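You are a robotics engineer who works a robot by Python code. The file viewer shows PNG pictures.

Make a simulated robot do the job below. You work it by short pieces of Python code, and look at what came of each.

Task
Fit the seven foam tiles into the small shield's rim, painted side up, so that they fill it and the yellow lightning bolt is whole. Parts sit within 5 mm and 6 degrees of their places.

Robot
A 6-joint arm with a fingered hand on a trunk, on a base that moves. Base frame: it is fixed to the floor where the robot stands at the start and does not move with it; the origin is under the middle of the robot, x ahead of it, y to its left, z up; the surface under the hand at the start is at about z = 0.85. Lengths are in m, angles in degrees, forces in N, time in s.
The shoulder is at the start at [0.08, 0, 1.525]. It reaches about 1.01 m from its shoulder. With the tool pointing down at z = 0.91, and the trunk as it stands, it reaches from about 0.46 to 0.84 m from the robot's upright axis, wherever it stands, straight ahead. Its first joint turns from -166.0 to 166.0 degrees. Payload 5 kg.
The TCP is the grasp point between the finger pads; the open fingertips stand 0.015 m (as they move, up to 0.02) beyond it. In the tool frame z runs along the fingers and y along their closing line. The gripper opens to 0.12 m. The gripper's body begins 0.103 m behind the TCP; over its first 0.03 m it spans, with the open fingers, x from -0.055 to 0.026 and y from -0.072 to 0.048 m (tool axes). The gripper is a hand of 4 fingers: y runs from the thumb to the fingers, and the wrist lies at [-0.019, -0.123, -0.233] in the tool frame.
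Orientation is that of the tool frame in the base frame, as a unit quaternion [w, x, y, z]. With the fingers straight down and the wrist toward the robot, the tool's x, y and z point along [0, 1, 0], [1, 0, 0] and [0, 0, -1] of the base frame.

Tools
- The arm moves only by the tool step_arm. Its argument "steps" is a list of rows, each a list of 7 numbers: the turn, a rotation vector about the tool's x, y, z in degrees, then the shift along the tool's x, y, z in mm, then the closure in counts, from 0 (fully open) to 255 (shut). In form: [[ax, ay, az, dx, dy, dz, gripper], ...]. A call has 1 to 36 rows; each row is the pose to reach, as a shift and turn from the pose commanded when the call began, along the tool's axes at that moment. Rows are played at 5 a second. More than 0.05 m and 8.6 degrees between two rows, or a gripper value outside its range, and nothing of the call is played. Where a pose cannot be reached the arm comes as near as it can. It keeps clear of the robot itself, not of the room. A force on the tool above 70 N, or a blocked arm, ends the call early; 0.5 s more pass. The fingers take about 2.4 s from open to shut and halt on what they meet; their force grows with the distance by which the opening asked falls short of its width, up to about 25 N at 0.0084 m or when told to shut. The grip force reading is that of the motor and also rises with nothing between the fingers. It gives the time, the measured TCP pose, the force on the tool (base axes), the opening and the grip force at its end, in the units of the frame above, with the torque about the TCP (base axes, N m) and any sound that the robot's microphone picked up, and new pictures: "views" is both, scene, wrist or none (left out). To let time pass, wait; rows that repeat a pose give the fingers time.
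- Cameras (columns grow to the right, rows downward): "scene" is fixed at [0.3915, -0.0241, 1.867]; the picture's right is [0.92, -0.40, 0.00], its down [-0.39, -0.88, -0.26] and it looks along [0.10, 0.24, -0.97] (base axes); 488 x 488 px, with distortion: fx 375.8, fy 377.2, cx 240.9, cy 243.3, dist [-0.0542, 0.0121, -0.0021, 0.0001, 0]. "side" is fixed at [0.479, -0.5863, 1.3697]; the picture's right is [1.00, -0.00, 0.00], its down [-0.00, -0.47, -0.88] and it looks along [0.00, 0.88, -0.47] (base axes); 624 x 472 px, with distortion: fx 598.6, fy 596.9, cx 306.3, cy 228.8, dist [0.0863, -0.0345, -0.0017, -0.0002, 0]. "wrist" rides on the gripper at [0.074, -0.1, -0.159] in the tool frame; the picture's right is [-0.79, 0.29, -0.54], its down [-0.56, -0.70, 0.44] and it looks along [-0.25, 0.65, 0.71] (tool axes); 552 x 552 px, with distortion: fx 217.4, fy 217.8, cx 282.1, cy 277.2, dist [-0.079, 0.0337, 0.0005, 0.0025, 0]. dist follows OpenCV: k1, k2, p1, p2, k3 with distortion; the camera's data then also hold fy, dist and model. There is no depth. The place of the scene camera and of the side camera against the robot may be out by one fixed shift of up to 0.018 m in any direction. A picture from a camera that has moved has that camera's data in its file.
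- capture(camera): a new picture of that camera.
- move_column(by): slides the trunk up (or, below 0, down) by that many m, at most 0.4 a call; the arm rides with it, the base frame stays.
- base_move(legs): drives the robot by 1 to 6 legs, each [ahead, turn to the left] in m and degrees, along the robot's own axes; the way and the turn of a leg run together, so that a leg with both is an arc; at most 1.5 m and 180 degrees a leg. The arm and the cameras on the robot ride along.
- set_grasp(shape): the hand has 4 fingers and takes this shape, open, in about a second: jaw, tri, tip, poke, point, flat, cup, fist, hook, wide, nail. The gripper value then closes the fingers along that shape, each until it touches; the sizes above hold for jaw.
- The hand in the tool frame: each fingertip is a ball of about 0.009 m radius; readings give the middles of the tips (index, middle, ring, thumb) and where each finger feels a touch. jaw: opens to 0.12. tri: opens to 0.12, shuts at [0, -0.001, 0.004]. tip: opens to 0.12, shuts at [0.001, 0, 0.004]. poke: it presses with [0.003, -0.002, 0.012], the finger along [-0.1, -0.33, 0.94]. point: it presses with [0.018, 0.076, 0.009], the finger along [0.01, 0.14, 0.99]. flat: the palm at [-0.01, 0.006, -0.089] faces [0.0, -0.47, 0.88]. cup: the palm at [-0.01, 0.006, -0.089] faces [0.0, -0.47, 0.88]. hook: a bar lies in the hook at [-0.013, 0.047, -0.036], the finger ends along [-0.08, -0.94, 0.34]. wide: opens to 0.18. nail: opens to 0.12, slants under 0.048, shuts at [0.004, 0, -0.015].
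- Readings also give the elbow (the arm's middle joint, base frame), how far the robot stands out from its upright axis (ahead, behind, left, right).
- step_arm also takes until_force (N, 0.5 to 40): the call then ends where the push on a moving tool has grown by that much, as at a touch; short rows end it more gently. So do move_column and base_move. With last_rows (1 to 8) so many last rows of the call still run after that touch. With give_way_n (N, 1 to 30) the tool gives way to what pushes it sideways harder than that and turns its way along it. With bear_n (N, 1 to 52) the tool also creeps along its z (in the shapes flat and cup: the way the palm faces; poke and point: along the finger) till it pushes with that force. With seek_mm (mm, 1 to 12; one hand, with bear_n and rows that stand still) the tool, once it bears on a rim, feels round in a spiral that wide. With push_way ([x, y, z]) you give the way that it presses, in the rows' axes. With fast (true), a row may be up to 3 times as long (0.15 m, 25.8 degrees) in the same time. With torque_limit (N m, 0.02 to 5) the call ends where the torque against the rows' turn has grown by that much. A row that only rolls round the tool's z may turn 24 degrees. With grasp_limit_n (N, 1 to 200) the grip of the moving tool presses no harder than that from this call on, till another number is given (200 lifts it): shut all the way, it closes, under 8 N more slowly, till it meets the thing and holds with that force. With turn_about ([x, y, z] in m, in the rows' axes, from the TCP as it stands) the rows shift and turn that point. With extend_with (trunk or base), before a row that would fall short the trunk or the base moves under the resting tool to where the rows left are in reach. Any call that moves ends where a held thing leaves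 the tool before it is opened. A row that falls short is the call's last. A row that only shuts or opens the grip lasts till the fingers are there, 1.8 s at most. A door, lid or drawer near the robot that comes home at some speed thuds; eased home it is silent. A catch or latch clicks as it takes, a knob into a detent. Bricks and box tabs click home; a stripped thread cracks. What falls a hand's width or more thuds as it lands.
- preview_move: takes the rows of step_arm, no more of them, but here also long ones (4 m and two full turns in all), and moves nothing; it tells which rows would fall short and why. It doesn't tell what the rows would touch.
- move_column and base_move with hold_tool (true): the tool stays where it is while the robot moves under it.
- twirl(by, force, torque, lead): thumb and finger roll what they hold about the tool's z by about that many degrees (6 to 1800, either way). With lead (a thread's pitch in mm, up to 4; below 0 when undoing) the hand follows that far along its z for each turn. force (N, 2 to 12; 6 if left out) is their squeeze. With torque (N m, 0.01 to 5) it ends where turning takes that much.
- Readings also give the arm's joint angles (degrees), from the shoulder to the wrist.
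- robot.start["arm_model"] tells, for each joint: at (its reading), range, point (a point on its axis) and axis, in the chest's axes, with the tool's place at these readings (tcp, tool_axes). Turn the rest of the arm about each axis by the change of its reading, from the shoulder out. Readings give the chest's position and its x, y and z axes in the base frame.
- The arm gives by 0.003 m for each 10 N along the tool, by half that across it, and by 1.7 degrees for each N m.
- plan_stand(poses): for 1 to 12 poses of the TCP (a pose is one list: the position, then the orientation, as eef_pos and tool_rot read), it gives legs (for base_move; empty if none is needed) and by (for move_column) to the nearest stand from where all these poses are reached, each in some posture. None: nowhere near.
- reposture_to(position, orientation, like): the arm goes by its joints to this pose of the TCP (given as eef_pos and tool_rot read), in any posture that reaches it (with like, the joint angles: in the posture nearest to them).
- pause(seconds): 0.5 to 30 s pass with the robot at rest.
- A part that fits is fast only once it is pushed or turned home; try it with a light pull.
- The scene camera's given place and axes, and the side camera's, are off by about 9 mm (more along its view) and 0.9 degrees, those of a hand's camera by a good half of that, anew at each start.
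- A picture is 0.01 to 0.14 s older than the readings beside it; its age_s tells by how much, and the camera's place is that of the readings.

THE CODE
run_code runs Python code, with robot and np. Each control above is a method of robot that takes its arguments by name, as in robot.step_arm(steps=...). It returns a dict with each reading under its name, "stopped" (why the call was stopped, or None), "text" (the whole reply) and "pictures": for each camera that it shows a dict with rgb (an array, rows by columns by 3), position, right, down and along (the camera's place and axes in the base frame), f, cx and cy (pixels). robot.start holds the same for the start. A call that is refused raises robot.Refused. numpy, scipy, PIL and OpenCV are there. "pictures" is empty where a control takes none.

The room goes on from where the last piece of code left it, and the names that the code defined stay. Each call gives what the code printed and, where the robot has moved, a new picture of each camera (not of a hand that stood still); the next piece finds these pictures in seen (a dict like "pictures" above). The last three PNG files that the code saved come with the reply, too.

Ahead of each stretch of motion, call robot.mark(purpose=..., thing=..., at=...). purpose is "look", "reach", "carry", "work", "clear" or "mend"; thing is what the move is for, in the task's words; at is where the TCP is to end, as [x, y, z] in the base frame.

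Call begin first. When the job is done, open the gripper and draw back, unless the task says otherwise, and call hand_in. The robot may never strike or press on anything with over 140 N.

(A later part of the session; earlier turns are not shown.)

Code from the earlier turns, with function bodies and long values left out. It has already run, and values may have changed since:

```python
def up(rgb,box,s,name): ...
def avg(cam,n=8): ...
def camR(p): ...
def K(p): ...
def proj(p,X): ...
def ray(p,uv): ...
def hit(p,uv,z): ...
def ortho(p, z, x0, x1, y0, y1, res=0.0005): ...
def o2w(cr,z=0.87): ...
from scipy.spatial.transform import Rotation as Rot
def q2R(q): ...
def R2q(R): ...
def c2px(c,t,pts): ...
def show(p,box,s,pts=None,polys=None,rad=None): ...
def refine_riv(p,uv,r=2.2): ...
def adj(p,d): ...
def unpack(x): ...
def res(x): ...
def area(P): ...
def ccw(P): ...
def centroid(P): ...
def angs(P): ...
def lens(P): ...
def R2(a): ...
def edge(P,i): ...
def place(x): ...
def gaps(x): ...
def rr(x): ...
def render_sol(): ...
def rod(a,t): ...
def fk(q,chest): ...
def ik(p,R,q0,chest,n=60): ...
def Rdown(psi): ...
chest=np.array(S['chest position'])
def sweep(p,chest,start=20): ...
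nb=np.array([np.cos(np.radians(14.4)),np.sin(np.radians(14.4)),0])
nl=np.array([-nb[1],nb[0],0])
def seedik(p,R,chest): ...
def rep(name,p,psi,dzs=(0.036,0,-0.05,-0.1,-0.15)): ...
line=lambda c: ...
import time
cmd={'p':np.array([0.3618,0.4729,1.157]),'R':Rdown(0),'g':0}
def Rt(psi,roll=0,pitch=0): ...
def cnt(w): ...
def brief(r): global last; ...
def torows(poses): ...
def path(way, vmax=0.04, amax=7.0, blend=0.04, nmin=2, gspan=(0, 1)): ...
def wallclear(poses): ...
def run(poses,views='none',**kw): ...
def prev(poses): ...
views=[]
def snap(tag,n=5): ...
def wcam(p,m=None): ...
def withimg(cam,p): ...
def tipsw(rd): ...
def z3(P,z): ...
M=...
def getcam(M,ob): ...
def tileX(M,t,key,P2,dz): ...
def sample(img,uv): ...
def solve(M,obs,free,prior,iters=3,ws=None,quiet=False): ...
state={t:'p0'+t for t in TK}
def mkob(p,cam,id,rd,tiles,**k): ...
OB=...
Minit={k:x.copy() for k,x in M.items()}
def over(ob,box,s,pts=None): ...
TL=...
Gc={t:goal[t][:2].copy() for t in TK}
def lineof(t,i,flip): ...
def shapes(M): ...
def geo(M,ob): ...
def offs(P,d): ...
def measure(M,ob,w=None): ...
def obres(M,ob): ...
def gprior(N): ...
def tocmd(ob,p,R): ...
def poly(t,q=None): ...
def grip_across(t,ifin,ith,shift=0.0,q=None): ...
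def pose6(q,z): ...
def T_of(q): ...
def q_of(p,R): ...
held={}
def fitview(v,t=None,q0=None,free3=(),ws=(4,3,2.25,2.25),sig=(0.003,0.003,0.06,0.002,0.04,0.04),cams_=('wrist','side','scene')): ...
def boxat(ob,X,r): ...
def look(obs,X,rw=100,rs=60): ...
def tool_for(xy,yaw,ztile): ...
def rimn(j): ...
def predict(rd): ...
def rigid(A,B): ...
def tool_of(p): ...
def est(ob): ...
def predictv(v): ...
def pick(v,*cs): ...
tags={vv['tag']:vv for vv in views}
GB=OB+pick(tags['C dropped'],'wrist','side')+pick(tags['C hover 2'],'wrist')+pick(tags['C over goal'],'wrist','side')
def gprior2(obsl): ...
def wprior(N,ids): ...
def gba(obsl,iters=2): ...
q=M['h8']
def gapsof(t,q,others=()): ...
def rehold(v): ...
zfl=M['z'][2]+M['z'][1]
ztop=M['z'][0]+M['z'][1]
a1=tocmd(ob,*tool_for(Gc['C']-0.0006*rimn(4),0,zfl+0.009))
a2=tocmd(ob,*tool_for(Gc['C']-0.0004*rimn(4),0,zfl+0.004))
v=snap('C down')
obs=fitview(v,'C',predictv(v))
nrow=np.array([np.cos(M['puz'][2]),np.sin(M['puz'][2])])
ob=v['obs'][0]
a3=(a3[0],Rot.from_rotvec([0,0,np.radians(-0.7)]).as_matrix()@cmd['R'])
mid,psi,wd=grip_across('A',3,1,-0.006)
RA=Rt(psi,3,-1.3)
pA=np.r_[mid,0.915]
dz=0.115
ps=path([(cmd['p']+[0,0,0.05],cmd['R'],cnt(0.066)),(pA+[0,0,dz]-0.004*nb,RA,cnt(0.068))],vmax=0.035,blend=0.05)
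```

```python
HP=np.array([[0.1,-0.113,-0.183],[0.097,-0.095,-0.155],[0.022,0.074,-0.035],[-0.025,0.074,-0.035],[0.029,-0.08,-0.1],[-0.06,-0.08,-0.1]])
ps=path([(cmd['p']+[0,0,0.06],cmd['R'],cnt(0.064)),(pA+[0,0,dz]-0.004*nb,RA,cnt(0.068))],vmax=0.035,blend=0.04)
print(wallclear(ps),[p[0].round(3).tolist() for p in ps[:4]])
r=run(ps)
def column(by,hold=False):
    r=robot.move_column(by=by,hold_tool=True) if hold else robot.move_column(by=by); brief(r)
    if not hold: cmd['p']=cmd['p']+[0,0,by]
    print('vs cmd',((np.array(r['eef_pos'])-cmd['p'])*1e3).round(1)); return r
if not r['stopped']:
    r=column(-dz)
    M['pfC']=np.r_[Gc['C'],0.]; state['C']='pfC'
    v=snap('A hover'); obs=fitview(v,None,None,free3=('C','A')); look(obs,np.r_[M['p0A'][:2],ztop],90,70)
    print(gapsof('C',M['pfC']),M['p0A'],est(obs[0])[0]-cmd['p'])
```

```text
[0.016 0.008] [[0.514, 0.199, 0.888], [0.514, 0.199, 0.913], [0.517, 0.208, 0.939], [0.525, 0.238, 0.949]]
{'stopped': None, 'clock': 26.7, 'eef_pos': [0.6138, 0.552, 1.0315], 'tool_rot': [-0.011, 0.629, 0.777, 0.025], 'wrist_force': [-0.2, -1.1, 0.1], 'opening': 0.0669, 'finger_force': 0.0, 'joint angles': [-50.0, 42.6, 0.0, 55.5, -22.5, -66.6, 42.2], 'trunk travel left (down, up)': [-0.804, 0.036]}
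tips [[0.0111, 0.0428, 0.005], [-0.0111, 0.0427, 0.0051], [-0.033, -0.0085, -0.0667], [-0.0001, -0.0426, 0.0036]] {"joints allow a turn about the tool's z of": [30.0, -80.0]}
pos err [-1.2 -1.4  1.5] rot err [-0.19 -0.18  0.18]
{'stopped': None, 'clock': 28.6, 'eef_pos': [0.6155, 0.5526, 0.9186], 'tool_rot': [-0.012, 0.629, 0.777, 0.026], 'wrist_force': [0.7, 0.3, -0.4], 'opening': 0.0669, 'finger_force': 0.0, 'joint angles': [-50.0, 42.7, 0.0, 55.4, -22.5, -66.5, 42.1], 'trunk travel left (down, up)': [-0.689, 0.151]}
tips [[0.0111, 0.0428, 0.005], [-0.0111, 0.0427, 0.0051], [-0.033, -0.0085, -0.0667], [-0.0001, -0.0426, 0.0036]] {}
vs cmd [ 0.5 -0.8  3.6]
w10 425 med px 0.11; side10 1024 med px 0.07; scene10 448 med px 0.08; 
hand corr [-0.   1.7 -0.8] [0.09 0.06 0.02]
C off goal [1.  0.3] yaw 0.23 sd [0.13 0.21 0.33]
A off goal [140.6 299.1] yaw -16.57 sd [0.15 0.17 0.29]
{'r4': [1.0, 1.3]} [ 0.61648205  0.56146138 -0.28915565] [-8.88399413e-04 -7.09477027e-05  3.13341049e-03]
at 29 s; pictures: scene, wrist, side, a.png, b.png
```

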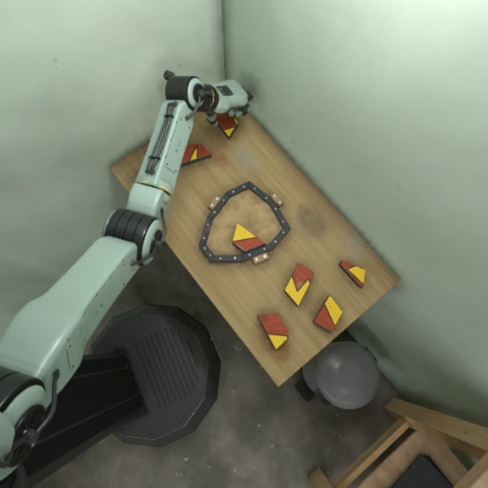

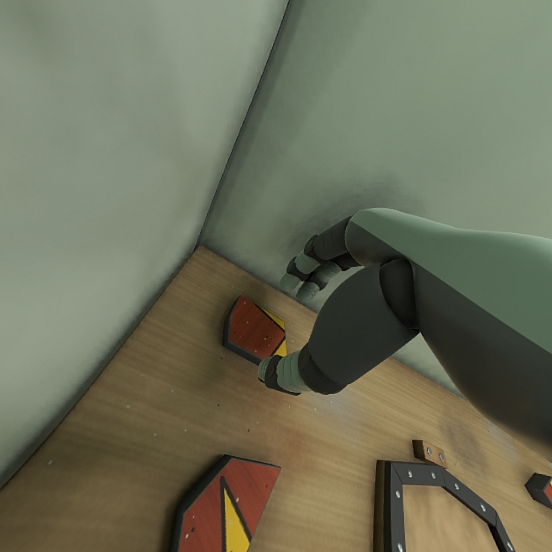

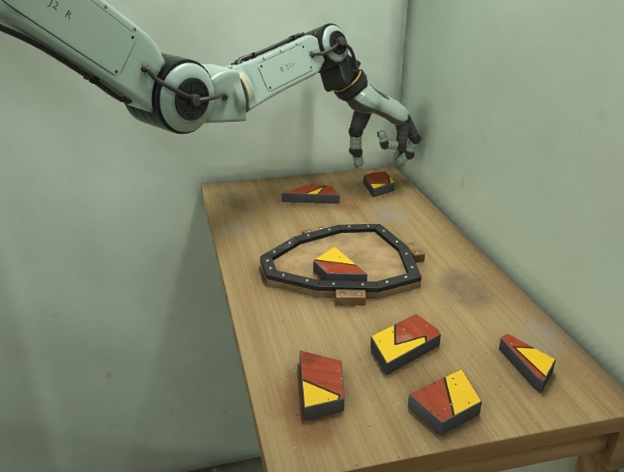

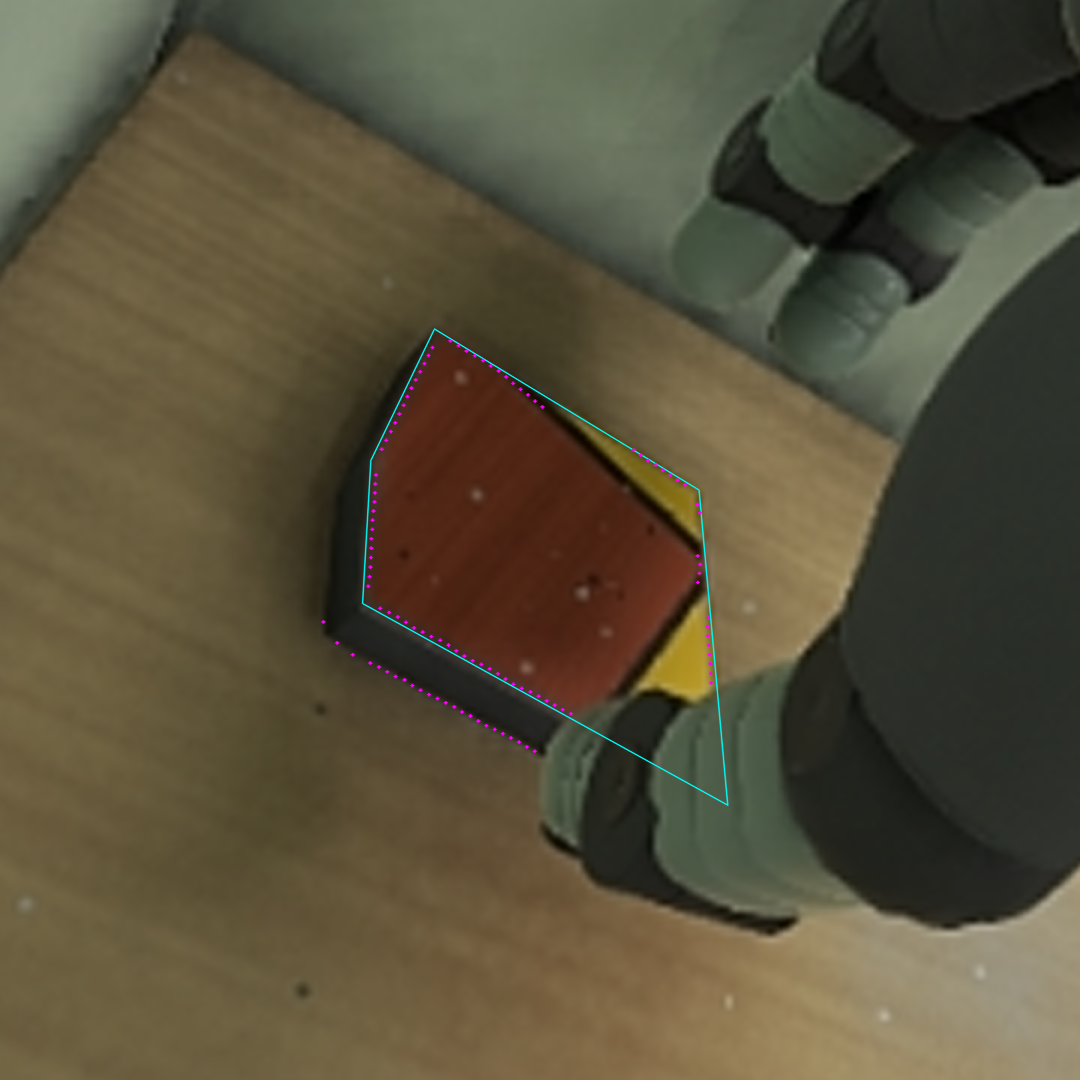

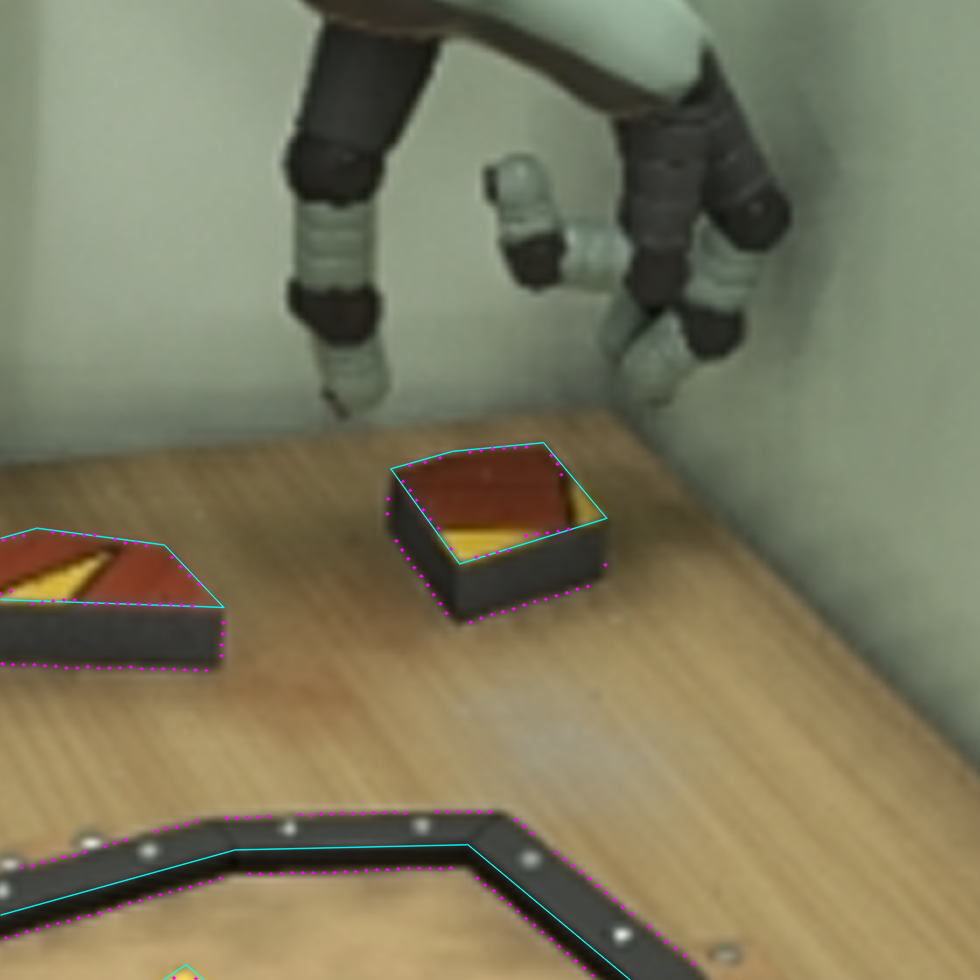

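```python
mid,psi,wd=grip_across('A',3,1,-0.002); print(mid,psi)
RA=Rt(psi,3.5,-1.3)
pt,Rr=tocmd(obs[0],np.r_[mid,ztop-0.0045]-0.0005*nb,RA)
ps=path([(pt+[0,0,0.025],Rr,cnt(0.067)),(pt,Rr,cnt(0.064))],vmax=0.015,blend=0.01); print(wallclear(ps))
r=run(ps,until_force=8) if False else run(ps)
print(r.get('touch'),r['wrist_force'])
if not r['stopped']:
    r=run([(pt,Rr,255)]*2,grasp_limit_n=6)
    v=snap('A gripped'); qq=pose6(M['p0A'],ztop); state.pop('A')
    obs=fitview(v,'A',qq,sig=(0.003,0.003,0.06,0.0005,0.006,0.006)); look(obs,np.r_[qq[:2],ztop],70,50)
```

```text
width 52.0 finger edge x [-20.2  39.4] thumb edge x [ 28.6 -43.5]
[0.61803403 0.55826838] 11.732335042493263
[0.014 0.003]
{'stopped': None, 'clock': 30.4, 'eef_pos': [0.6183, 0.5579, 0.8674], 'tool_rot': [-0.017, 0.633, 0.774, 0.028], 'wrist_force': [0.3, -0.3, -0.7], 'opening': 0.0645, 'finger_force': 0.0, 'joint angles': [-49.9, 44.5, 0.0, 43.4, -24.4, -57.1, 47.3], 'trunk travel left (down, up)': [-0.689, 0.151]}
tips [[0.0108, 0.0407, 0.0052], [-0.0108, 0.0412, 0.0054], [-0.0325, -0.0085, -0.0649], [0.0004, -0.0419, 0.0035]] {"joints allow a turn about the tool's z of": [20.0, -70.0]}
pos err [-0.1 -0.3  3.1] rot err [-0.13 -0.11 -0.04]
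None [0.3, -0.3, -0.7]
{'stopped': None, 'clock': 32.1, 'eef_pos': [0.6181, 0.5575, 0.8673], 'tool_rot': [-0.017, 0.632, 0.774, 0.029], 'wrist_force': [0.5, -0.1, 0.2], 'opening': 0.0488, 'finger_force': 6.4, 'joint angles': [-49.9, 44.4, 0.0, 43.6, -24.3, -57.2, 47.2], 'trunk travel left (down, up)': [-0.689, 0.151]}
tips [[0.0104, 0.0337, 0.0042], [-0.0111, 0.0339, 0.0032], [-0.0329, -0.0085, -0.073], [0.0008, -0.0359, 0.0028]] {'mean force': [-0.07, -0.07, 0.19], 'touch': [[0.0111, 0.0247, 0.0051], [-0.0112, 0.025, 0.0035], None, [-0.0001, -0.028, 0.0049]], "joints allow a turn about the tool's z of": [20.0, -70.0]}
pos err [-0.3 -0.7  3. ] rot err [-0.03 -0.18  0.05]
w11 312 med px 0.09; side11 1013 med px 0.07; scene11 434 med px 0.09; 
hand corr [-0.3  0.4  0.2] [ 0.05 -0.03 -0.03]
A xy [0.6144 0.5612] yaw -16.81 z 0.8718 tilt [-0.11 -0.19] sd [0.22 0.21 0.32 0.18 0.23 0.28]
 in hand [ 4.  -1.8 -4.1] [ -3.   -3.3 118.3]
 tips in tile frame [[28.2, 23.0, -7.2], [38.6, 4.1, -7.5], [-28.5, -18.6, -7.7]]
at 32 s; pictures: scene, wrist, side, a.png, b.png
```

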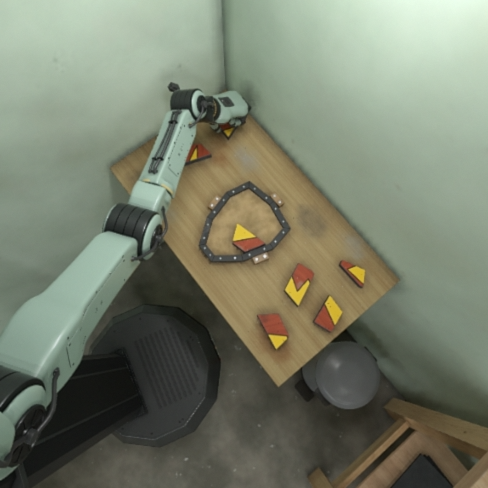

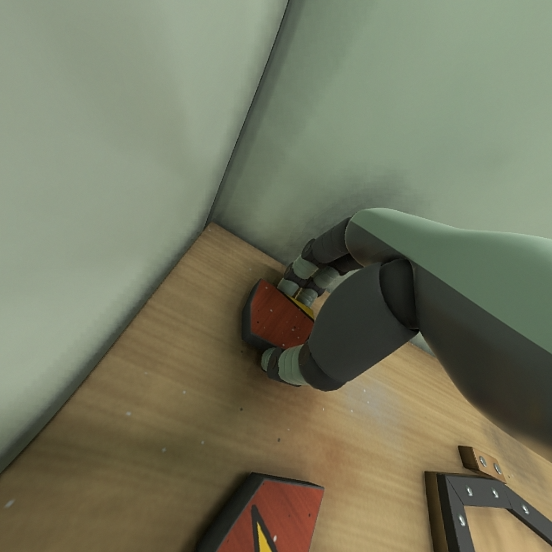

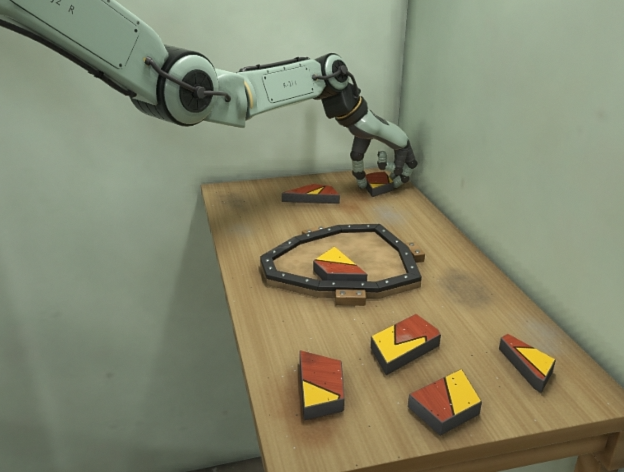

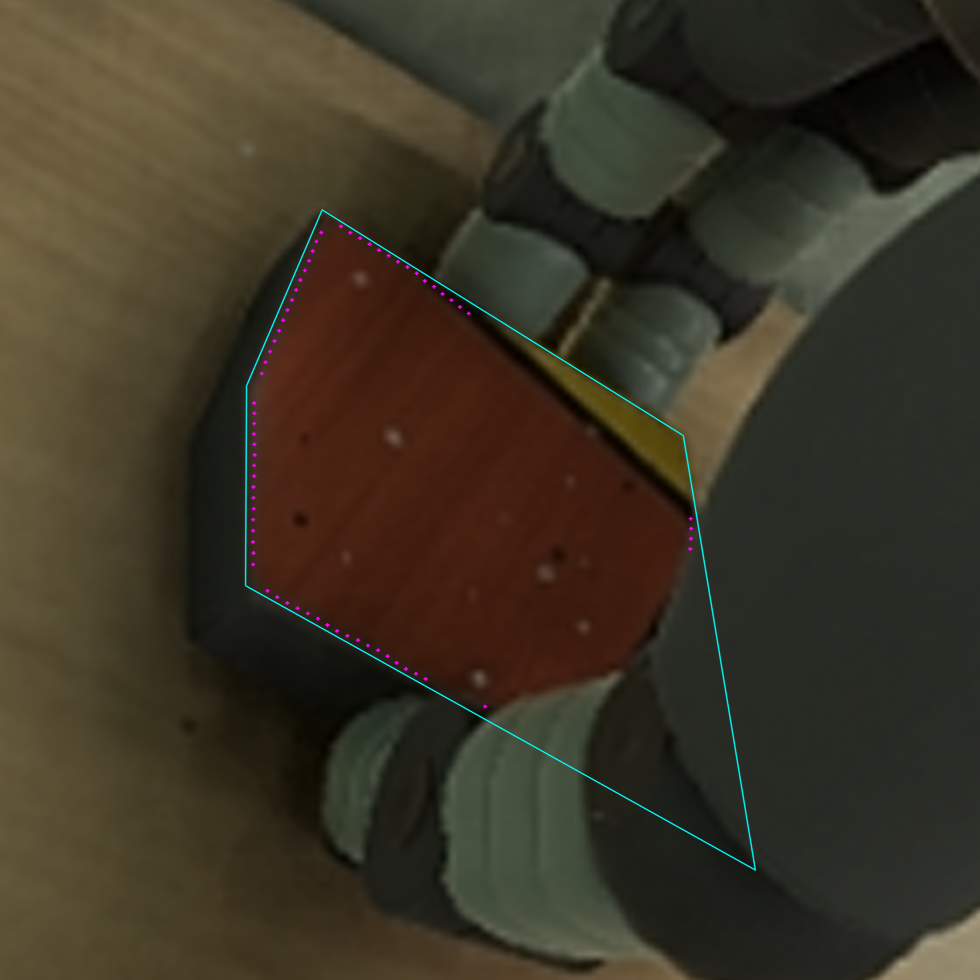

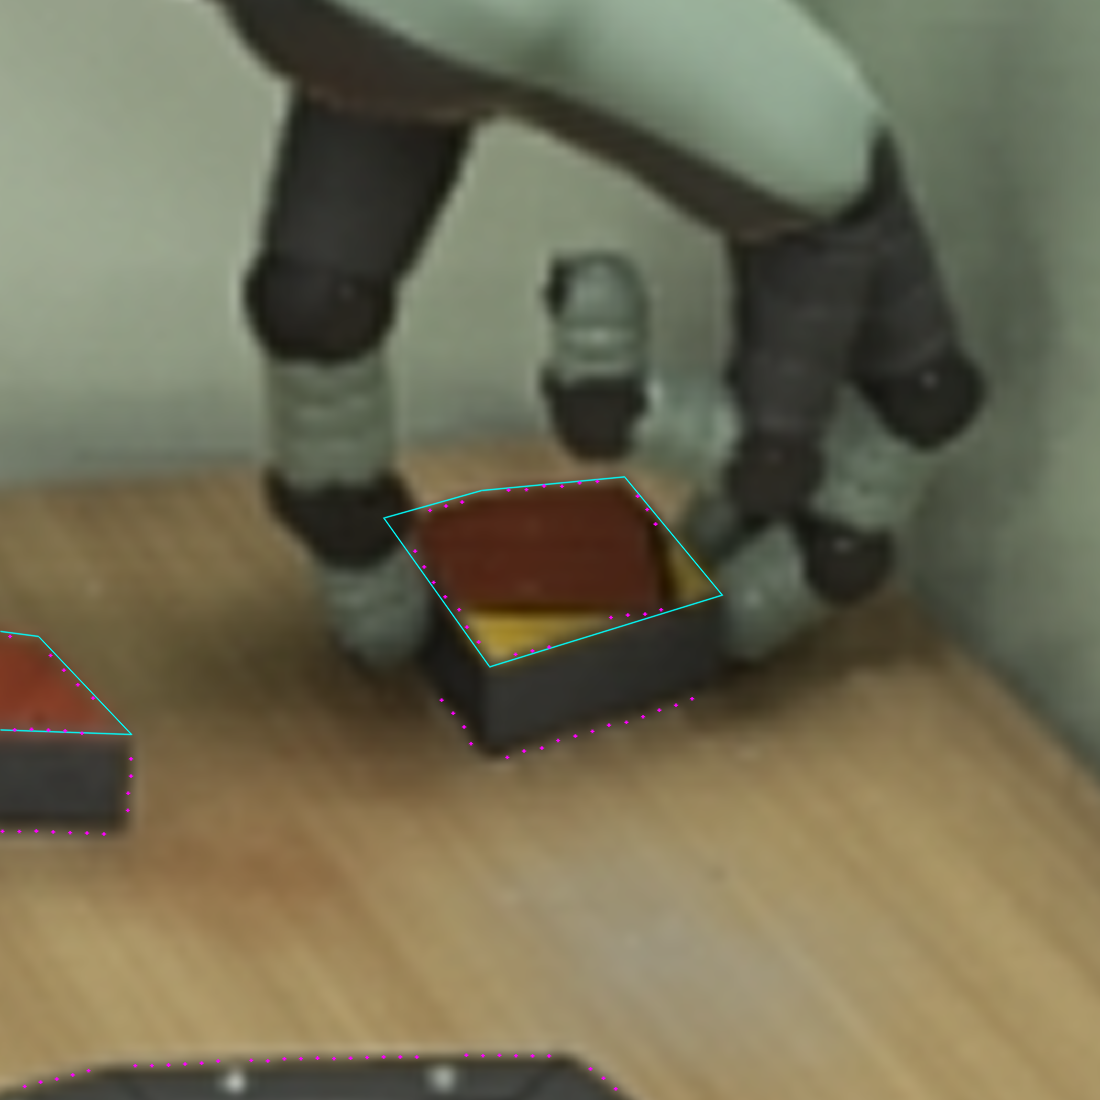

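```python
def best_xy(t,others,yaw=0.0,pull=None,lam=0.3,caps=None):
    from scipy.optimize import minimize
    pull=np.zeros(2) if pull is None else pull
    def f(d):
        g=gapsof(t,np.r_[Gc[t]+d*1e-3,yaw],others); g=np.concatenate([np.array(x,float) for x in g.values()])
        return g
    best=None
    for dx in np.arange(-3,3.01,0.25):
        for dy in np.arange(-3,3.01,0.25):
            d=np.array([dx,dy]); s=f(d).min()-lam*np.linalg.norm(d-pull)
            if best is None or s>best[0]: best=(s,d)
    print('offset',best[1],gapsof(t,np.r_[Gc[t]+best[1]*1e-3,yaw],others)); return Gc[t]+best[1]*1e-3
xyA=best_xy('A',['C'])
pt,Rr=tocmd(obs[0],*tool_for(xyA,0,0.908))
robot.mark(purpose='carry',thing='foam tile A into the shield rim',at=[float(x) for x in tool_for(Gc['A'],0,zfl)[0]])
up1=cmd['p']+[0,0,0.045]-0.008*nb-0.006*nl
ps=path([(up1,cmd['R'],255),(np.r_[pt[:2],up1[2]+0.002],Rr,255),(pt,Rr,255)],vmax=0.026,blend=0.04)
print(len(ps),wallclear(ps))
r=run(ps)
if not r['stopped']:
    v=snap('A over goal'); obs=fitview(v,'A',predictv(v),free3=('C',),sig=(0.003,0.003,0.06,0.002,0.008,0.008)); look(obs,np.r_[Gc['A'],0.885],110,70)
    print('off goal',((v['q'][:2]-Gc['A'])*1e3).round(1),gapsof('A',v['q'],['C']))
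```

```text
offset [ 0.5  -0.75] {'r1': [1.7, 1.7], 'X1C': [1.9, 1.6], 'r0': [1.7, 1.7]}
17 [0.015 0.004]
{'stopped': None, 'clock': 35.9, 'eef_pos': [0.481, 0.2579, 0.9026], 'tool_rot': [-0.026, 0.512, 0.858, 0.027], 'wrist_force': [0.2, -0.6, 0.0], 'opening': 0.0485, 'finger_force': 6.5, 'joint angles': [-28.4, -1.1, 0.0, 119.6, 3.2, -80.3, 2.0], 'trunk travel left (down, up)': [-0.689, 0.151]}
tips [[0.0107, 0.0319, 0.005], [-0.0111, 0.0339, 0.0032], [-0.0332, -0.0041, -0.0776], [0.0008, -0.0359, 0.0028]] {'touch': [[0.0114, 0.0252, 0.0057], [-0.0113, 0.0266, 0.0044], None, [0.0002, -0.0285, 0.0038]], "joints allow a turn about the tool's z of": [80.0, -90.0]}
pos err [-0.2 -1.6  2.1] rot err [0.34 0.04 0.07]
w12 1042 med px 0.10; side12 866 med px 0.07; scene12 366 med px 0.09; 
hand corr [ 0.6 -0.1  0.1] [0.01 0.05 0.08]
A xy [0.4772 0.2602] yaw 0.20 z 0.9064 tilt [ 0.01 -0.53] sd [0.15 0.14 0.28 0.16 0.22 0.28]
 in hand [ 4.  -1.9 -4.5] [ -3.9  -3.3 118.1]
 tips in tile frame [[26.4, 22.5, -8.5], [38.5, 4.2, -8.3], [-28.6, -18.3, -7.9]]
C off goal [1.2 0.2] yaw 0.05 sd [0.17 0.19 0.37]
off goal [ 1.3 -2.1] {'r1': [3.1, 3.2], 'X1C': [0.4, 0.5], 'r0': [3.2, 3.3]}
at 36 s; pictures: scene, wrist, side, a.png, b.png
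```

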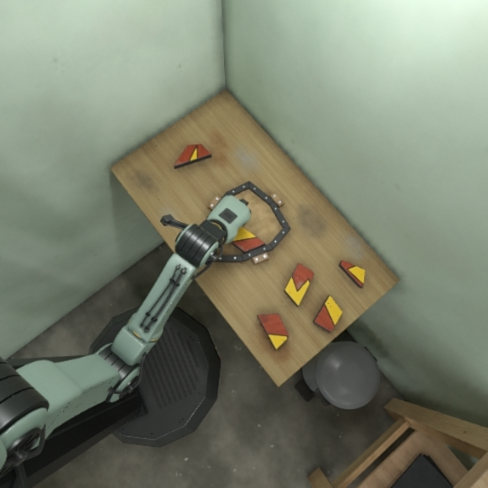

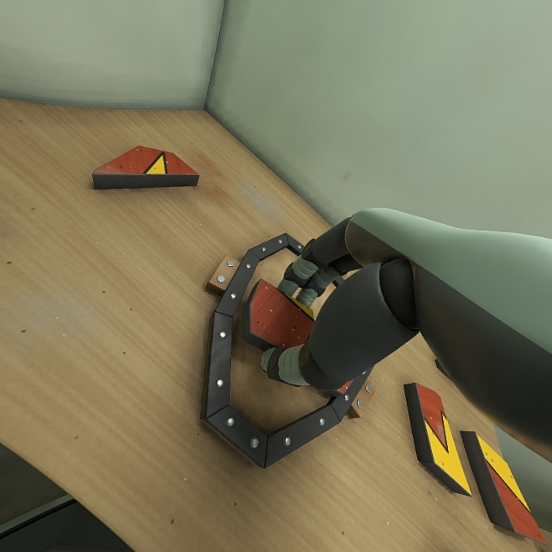

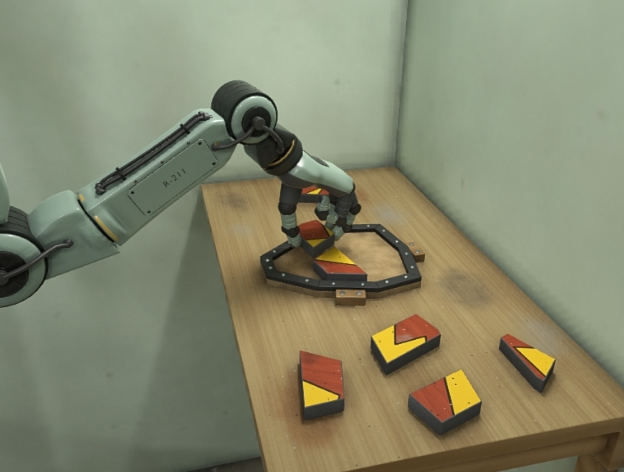

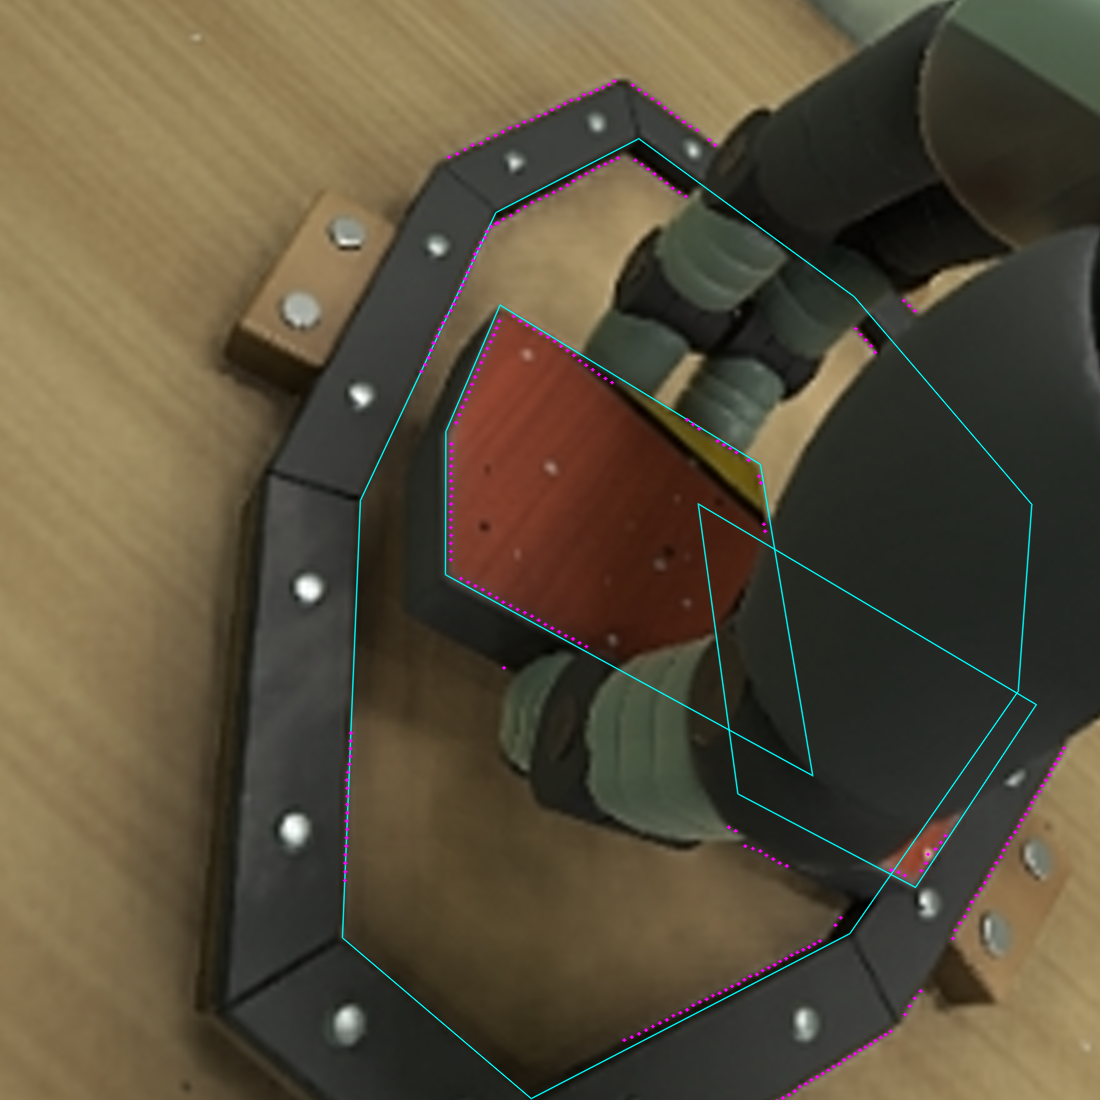

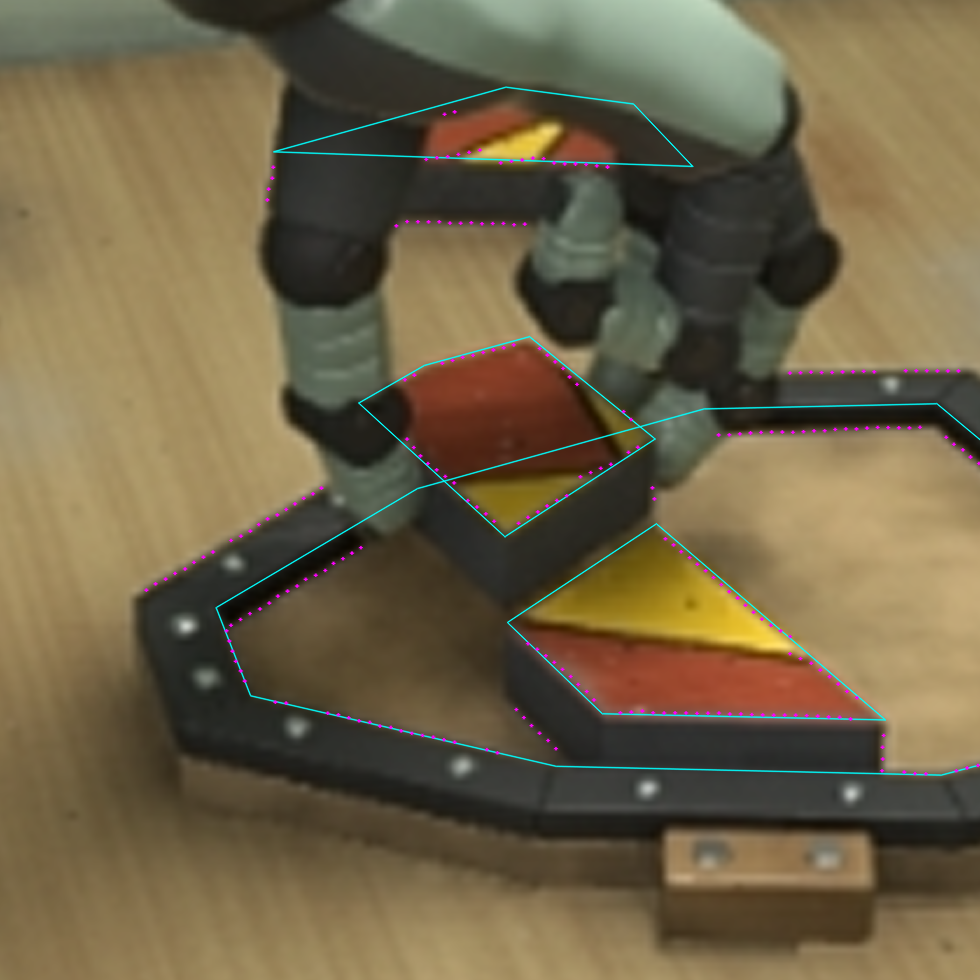

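```python
ob=v['obs'][0]
xy=Gc['A']+np.array([0.5,-0.4])*1e-3; print(gapsof('A',np.r_[xy,0],['C']))
def corr(v,xy,yaw,z,level=0.5):
    # relative move that takes the held tile from its measured pose to the wanted one
    q=v['q'].copy(); p,R=T_of(q); p2,R2_=T_of(np.r_[xy,yaw,z,q[4]*(1-level),q[5]*(1-level)]); dR=R2_@R.T
    pe,Re=est(v['obs'][0]); return cmd['p']+(p2+dR@(pe-p)-pe),dR@cmd['R']
zs_=[0.9055,0.901,0.896,0.891,0.887,zfl+0.0006,zfl+0.0001]
r=run([(*corr(v,xy,0,z),255) for z in zs_],until_force=4)
v=snap('A down'); obs=fitview(v,'A',predictv(v),free3=('C',),sig=(0.003,0.003,0.06,0.002,0.008,0.008)); look(obs,np.r_[Gc['A'],0.885],110,70)
print('off goal',((v['q'][:2]-Gc['A'])*1e3).round(1),gapsof('A',v['q'],['C']))
```

```text
{'r1': [1.4, 1.4], 'X1C': [2.2, 2.1], 'r0': [1.4, 1.4]}
{'stopped': None, 'clock': 37.7, 'eef_pos': [0.4795, 0.2589, 0.88], 'tool_rot': [-0.025, 0.512, 0.858, 0.026], 'wrist_force': [0.3, 0.8, 0.5], 'opening': 0.0485, 'finger_force': 6.1, 'joint angles': [-28.9, -2.3, 0.0, 116.9, 2.9, -76.5, 2.2], 'trunk travel left (down, up)': [-0.689, 0.151]}
tips [[0.0107, 0.0319, 0.005], [-0.0111, 0.0339, 0.0032], [-0.0332, -0.0041, -0.0776], [0.0008, -0.0359, 0.0028]] {'touch': [[0.0112, 0.0253, 0.0044], [-0.0108, 0.0248, 0.0037], None, [0.0007, -0.0281, 0.0038]], "joints allow a turn about the tool's z of": [80.0, -100.0]}
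pos err [-0.9 -2.2  1.8] rot err [ 0.19 -0.26  0.26]
w13 1008 med px 0.09; side13 816 med px 0.08; scene13 367 med px 0.10; 
hand corr [-0.3  1.6 -1. ] [-0.04  0.07 -0.01]
A xy [0.4752 0.2621] yaw 0.36 z 0.8842 tilt [ 0.01 -0.63] sd [0.21 0.14 0.33 0.25 0.32 0.28]
 in hand [ 3.9 -1.9 -4.4] [ -4.   -3.2 117.9]
 tips in tile frame [[26.5, 22.5, -8.6], [38.5, 4.1, -8.4], [-28.7, -18.2, -7.8]]
C off goal [1.2 0.2] yaw 0.07 sd [0.16 0.14 0.35]
off goal [-0.7 -0.2] {'r1': [0.3, 0.5], 'X1C': [3.0, 3.3], 'r0': [0.4, 0.6]}
at 38 s; pictures: scene, wrist, side, a.png, b.png
```

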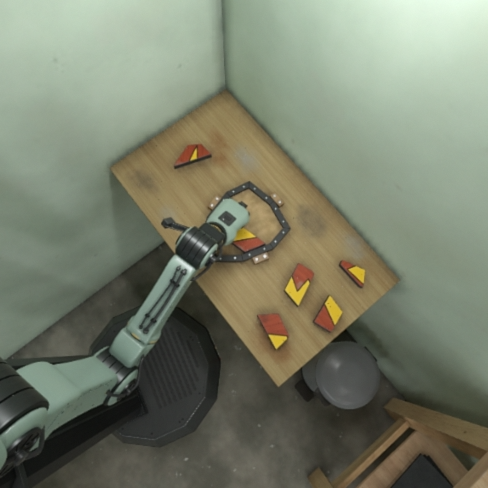

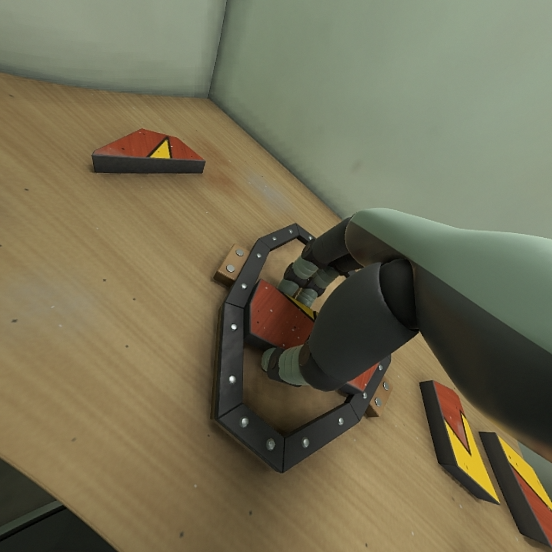

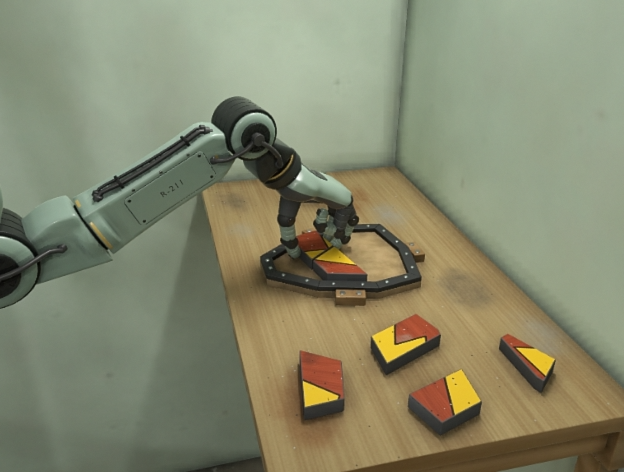

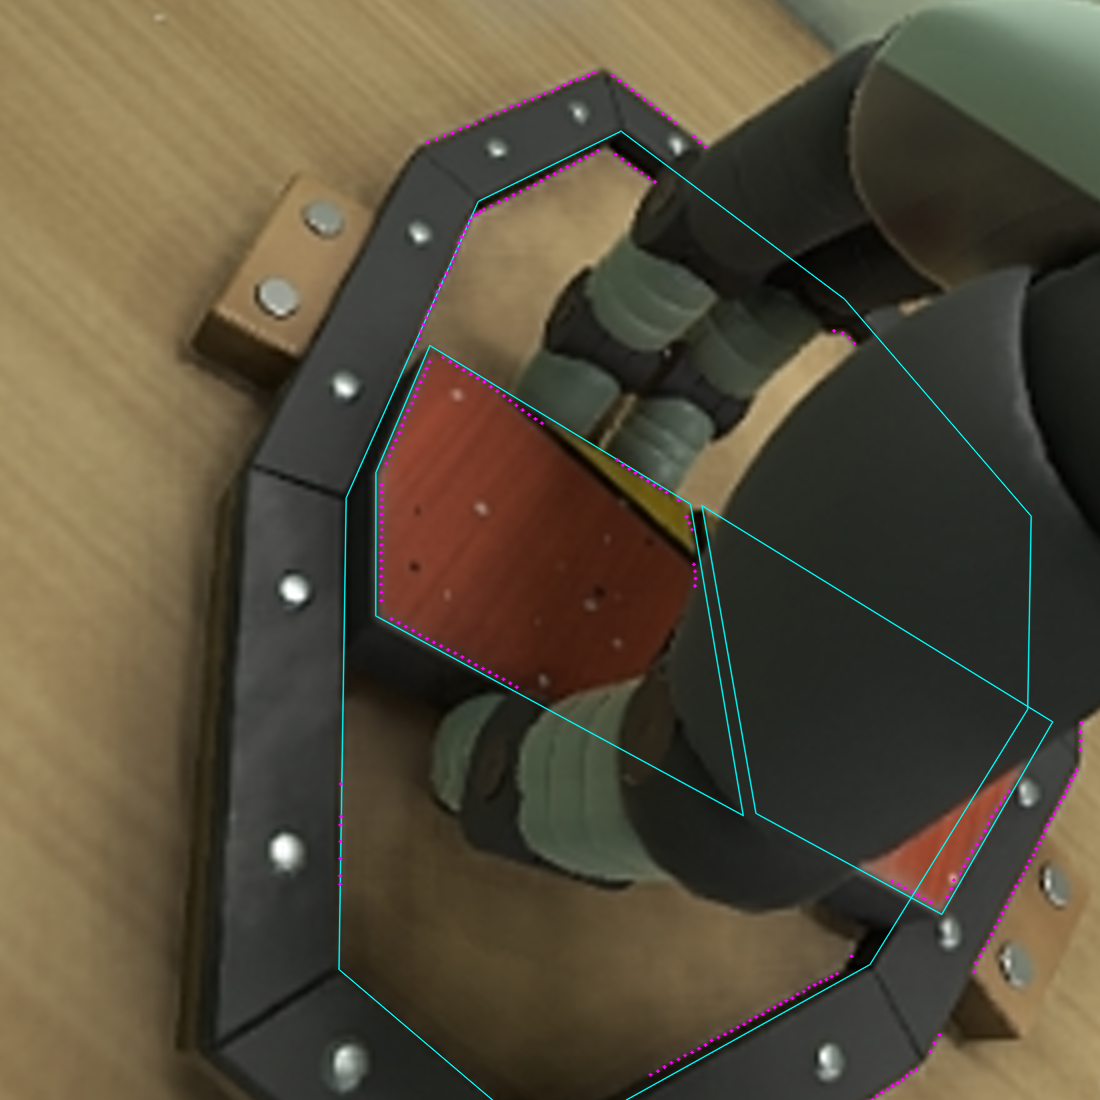

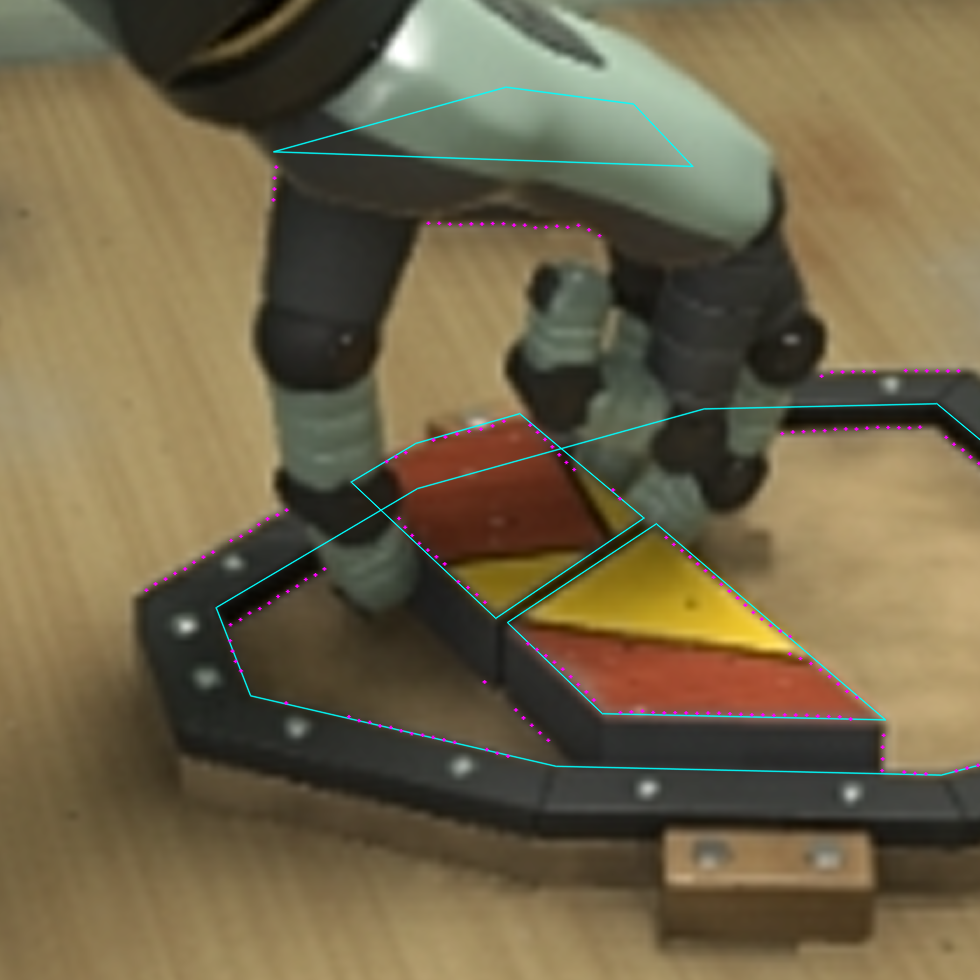

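```python
qA=v['q'].copy()
def grip_D(q=None,s_mid=17.0):
    P=poly('D',q); a,b,d,n=edge(P,1); a3,b3,d3,n3=edge(P,3); rb=0.0075
    th=(a3+b3)/2+rb*n3; fm=b-d*s_mid*1e-3+rb*n
    y=(fm-th)/np.linalg.norm(fm-th); x=np.array([-y[1],y[0]])
    out=[]
    for xo in(0.0107,-0.0112):
        o=th+xo*x; L=((a+rb*n-o)@n)/(y@n); c=o+L*y-rb*n; out.append((L,(b-c)@d))
    print('finger reach, s',(np.array(out)*1e3).round(1).tolist(),'angles',np.degrees(np.arccos([y@n,-y@n3])).round(1))
    Lm=max(o[0] for o in out); mid=th+y*Lm/2
    print('centroid x',((centroid(P)-mid)@x*1e3).round(1))
    return mid,np.degrees(np.arctan2(y[1],y[0])),Lm-2*rb
mid,psi,wd=grip_D(); print(mid,psi,wd)
ch=chest-[0,0,0.075]
for nm,p,ps_ in[('Dpick',np.r_[mid,0.867],psi),('Dhov',np.r_[mid,0.915],psi),('Dput',np.r_[Gc['D'],0.885],psi+167.6),('Dput',np.r_[Gc['D'],0.915],psi+167.6),('Eput',np.r_[Gc['E'],0.91],-64.6),('Fpick',np.r_[M['p0F'][:2],0.867],122.3),('Fpick',np.r_[M['p0F'][:2],0.895],122.3)]:
    q,e=seedik(p,Rt(ps_,0,-1.3),ch); print(nm,q.round(0),round(e,4),wallclear([(p,Rt(ps_),0)]))
```

```text
finger reach, s [[82.4, 5.7], [90.1, 28.9]] angles [19.2  2.4]
centroid x -6.6
[0.74864994 0.0070933 ] -54.753073833554716 0.07505350602822491
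Dpick [-10.  32.   0.  60. -35. -76.  68.] 0.0 [0.501 0.031]
Dhov [-10.  32.   0.  68. -34. -83.  64.] 0.0 [0.501 0.031]
Dput [-11.  35.   0.  58.  38. -99. -97.] 0.0 [0.346 0.069]
Dput [ -11.   35.    0.   63.   39. -103.  -94.] 0.0 [0.346 0.069]
Eput [ -38.   21.    0.   85.  -40. -110.   90.] 0.0 [0.245 0.14 ]
Fpick [  15.   51.    0.   24.   26. -104. -138.] 0.0001 [0.645 0.102]
Fpick [  15.   47.    0.   37.   27. -111. -134.] 0.0 [0.645 0.102]
at 38 s; pictures: none, as the robot has not moved
```

```python
robot.mark(purpose='clear',thing='foam tile A',at=[float(cmd['p'][0]),float(cmd['p'][1]),0.92])
r=run([(cmd['p'],cmd['R'],cnt(0.060))])
r=column(0.04)
M['pfA']=qA[:3].copy(); state['A']='pfA'
RD=Rt(psi,0,-1.0); pD=np.r_[mid,0.908]
robot.mark(purpose='reach',thing='foam tile far right (D)',at=[float(mid[0]),float(mid[1]),0.868])
ps=path([(pD+[-0.035,0.025,0.018],Rt(psi+8,0,-1),cnt(0.09)),(pD,RD,cnt(0.092))],vmax=0.035,amax=7,blend=0.05)
print(len(ps),wallclear(ps))
r=run(ps)
v=snap('D hover'); obs=fitview(v,None,None,free3=('C','A','D')); look(obs,np.r_[M['p0D'][:2],ztop],90,70)
print(gapsof('A',M['pfA'],['C']),M['p0D'],est(obs[0])[0]-cmd['p'])
```

```text
{'stopped': None, 'clock': 39.2, 'eef_pos': [0.4796, 0.2589, 0.8801], 'tool_rot': [-0.025, 0.512, 0.858, 0.026], 'wrist_force': [0.3, 0.6, -0.2], 'opening': 0.0594, 'finger_force': 0.0, 'joint angles': [-28.9, -2.2, 0.0, 116.9, 2.9, -76.5, 2.2], 'trunk travel left (down, up)': [-0.689, 0.151]}
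tips [[0.0122, 0.0386, 0.0051], [-0.0106, 0.0383, 0.0046], [-0.0336, -0.008, -0.067], [-0.0009, -0.0411, 0.0039]] {'mean force': [0.19, 0.02, -0.11], "joints allow a turn about the tool's z of": [80.0, -100.0]}
pos err [-0.8 -2.2  1.9] rot err [ 0.19 -0.26  0.26]
{'stopped': None, 'clock': 40.3, 'eef_pos': [0.479, 0.2599, 0.9194], 'tool_rot': [-0.025, 0.512, 0.858, 0.026], 'wrist_force': [-0.5, 0.8, -0.2], 'opening': 0.0589, 'finger_force': 0.0, 'joint angles': [-28.8, -2.2, 0.0, 117.0, 3.0, -76.6, 2.1], 'trunk travel left (down, up)': [-0.729, 0.111]}
tips [[0.0122, 0.0386, 0.0051], [-0.0106, 0.0383, 0.0046], [-0.0326, -0.0089, -0.0658], [0.0005, -0.0403, 0.0035]] {}
vs cmd [-1.4 -1.2  1.2]
15 [0.303 0.032]
{'stopped': None, 'clock': 43.7, 'eef_pos': [0.7483, 0.0057, 0.9092], 'tool_rot': [0.007, 0.953, 0.304, 0.004], 'wrist_force': [-0.1, 0.1, -0.3], 'opening': 0.0924, 'finger_force': 0.0, 'joint angles': [-9.5, 31.4, 0.0, 68.1, -33.9, -82.1, 63.7], 'trunk travel left (down, up)': [-0.729, 0.111]}
tips [[0.0115, 0.0538, 0.0046], [-0.0117, 0.0556, 0.0044], [-0.0326, -0.0089, -0.0658], [-0.0009, -0.0561, 0.0033]] {"joints allow a turn about the tool's z of": [40.0, -140.0]}
pos err [-0.3 -1.4  1.2] rot err [ 0.19 -0.1   0.14]
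w14 0 med px 0.00; side14 904 med px 0.08; scene14 395 med px 0.08; 
hand corr [0. 0. 0.] [0. 0. 0.]
C off goal [1.1 0.2] yaw 0.19 sd [0.19 0.25 0.38]
A off goal [-0.9 -0.5] yaw 0.74 sd [0.2  0.29 0.53]
D off goal [ 140.2 -230.1] yaw -167.73 sd [0.12 0.2  0.27]
code4:25: RuntimeWarning: invalid value encountered in cast
  f=lambda uv:((np.asarray(uv)@M[:,:2].T+M[:,2])*16).round().astype(np.int32)
{'r1': [0.3, 0.6], 'X1C': [2.7, 3.2], 'r0': [0.4, 0.8]} [ 7.46734224e-01 -3.80688746e-04 -2.92746032e+00] [ 0.00119378 -0.00115439  0.00247804]
at 44 s; pictures: scene, wrist, side, a.png, b.png
```

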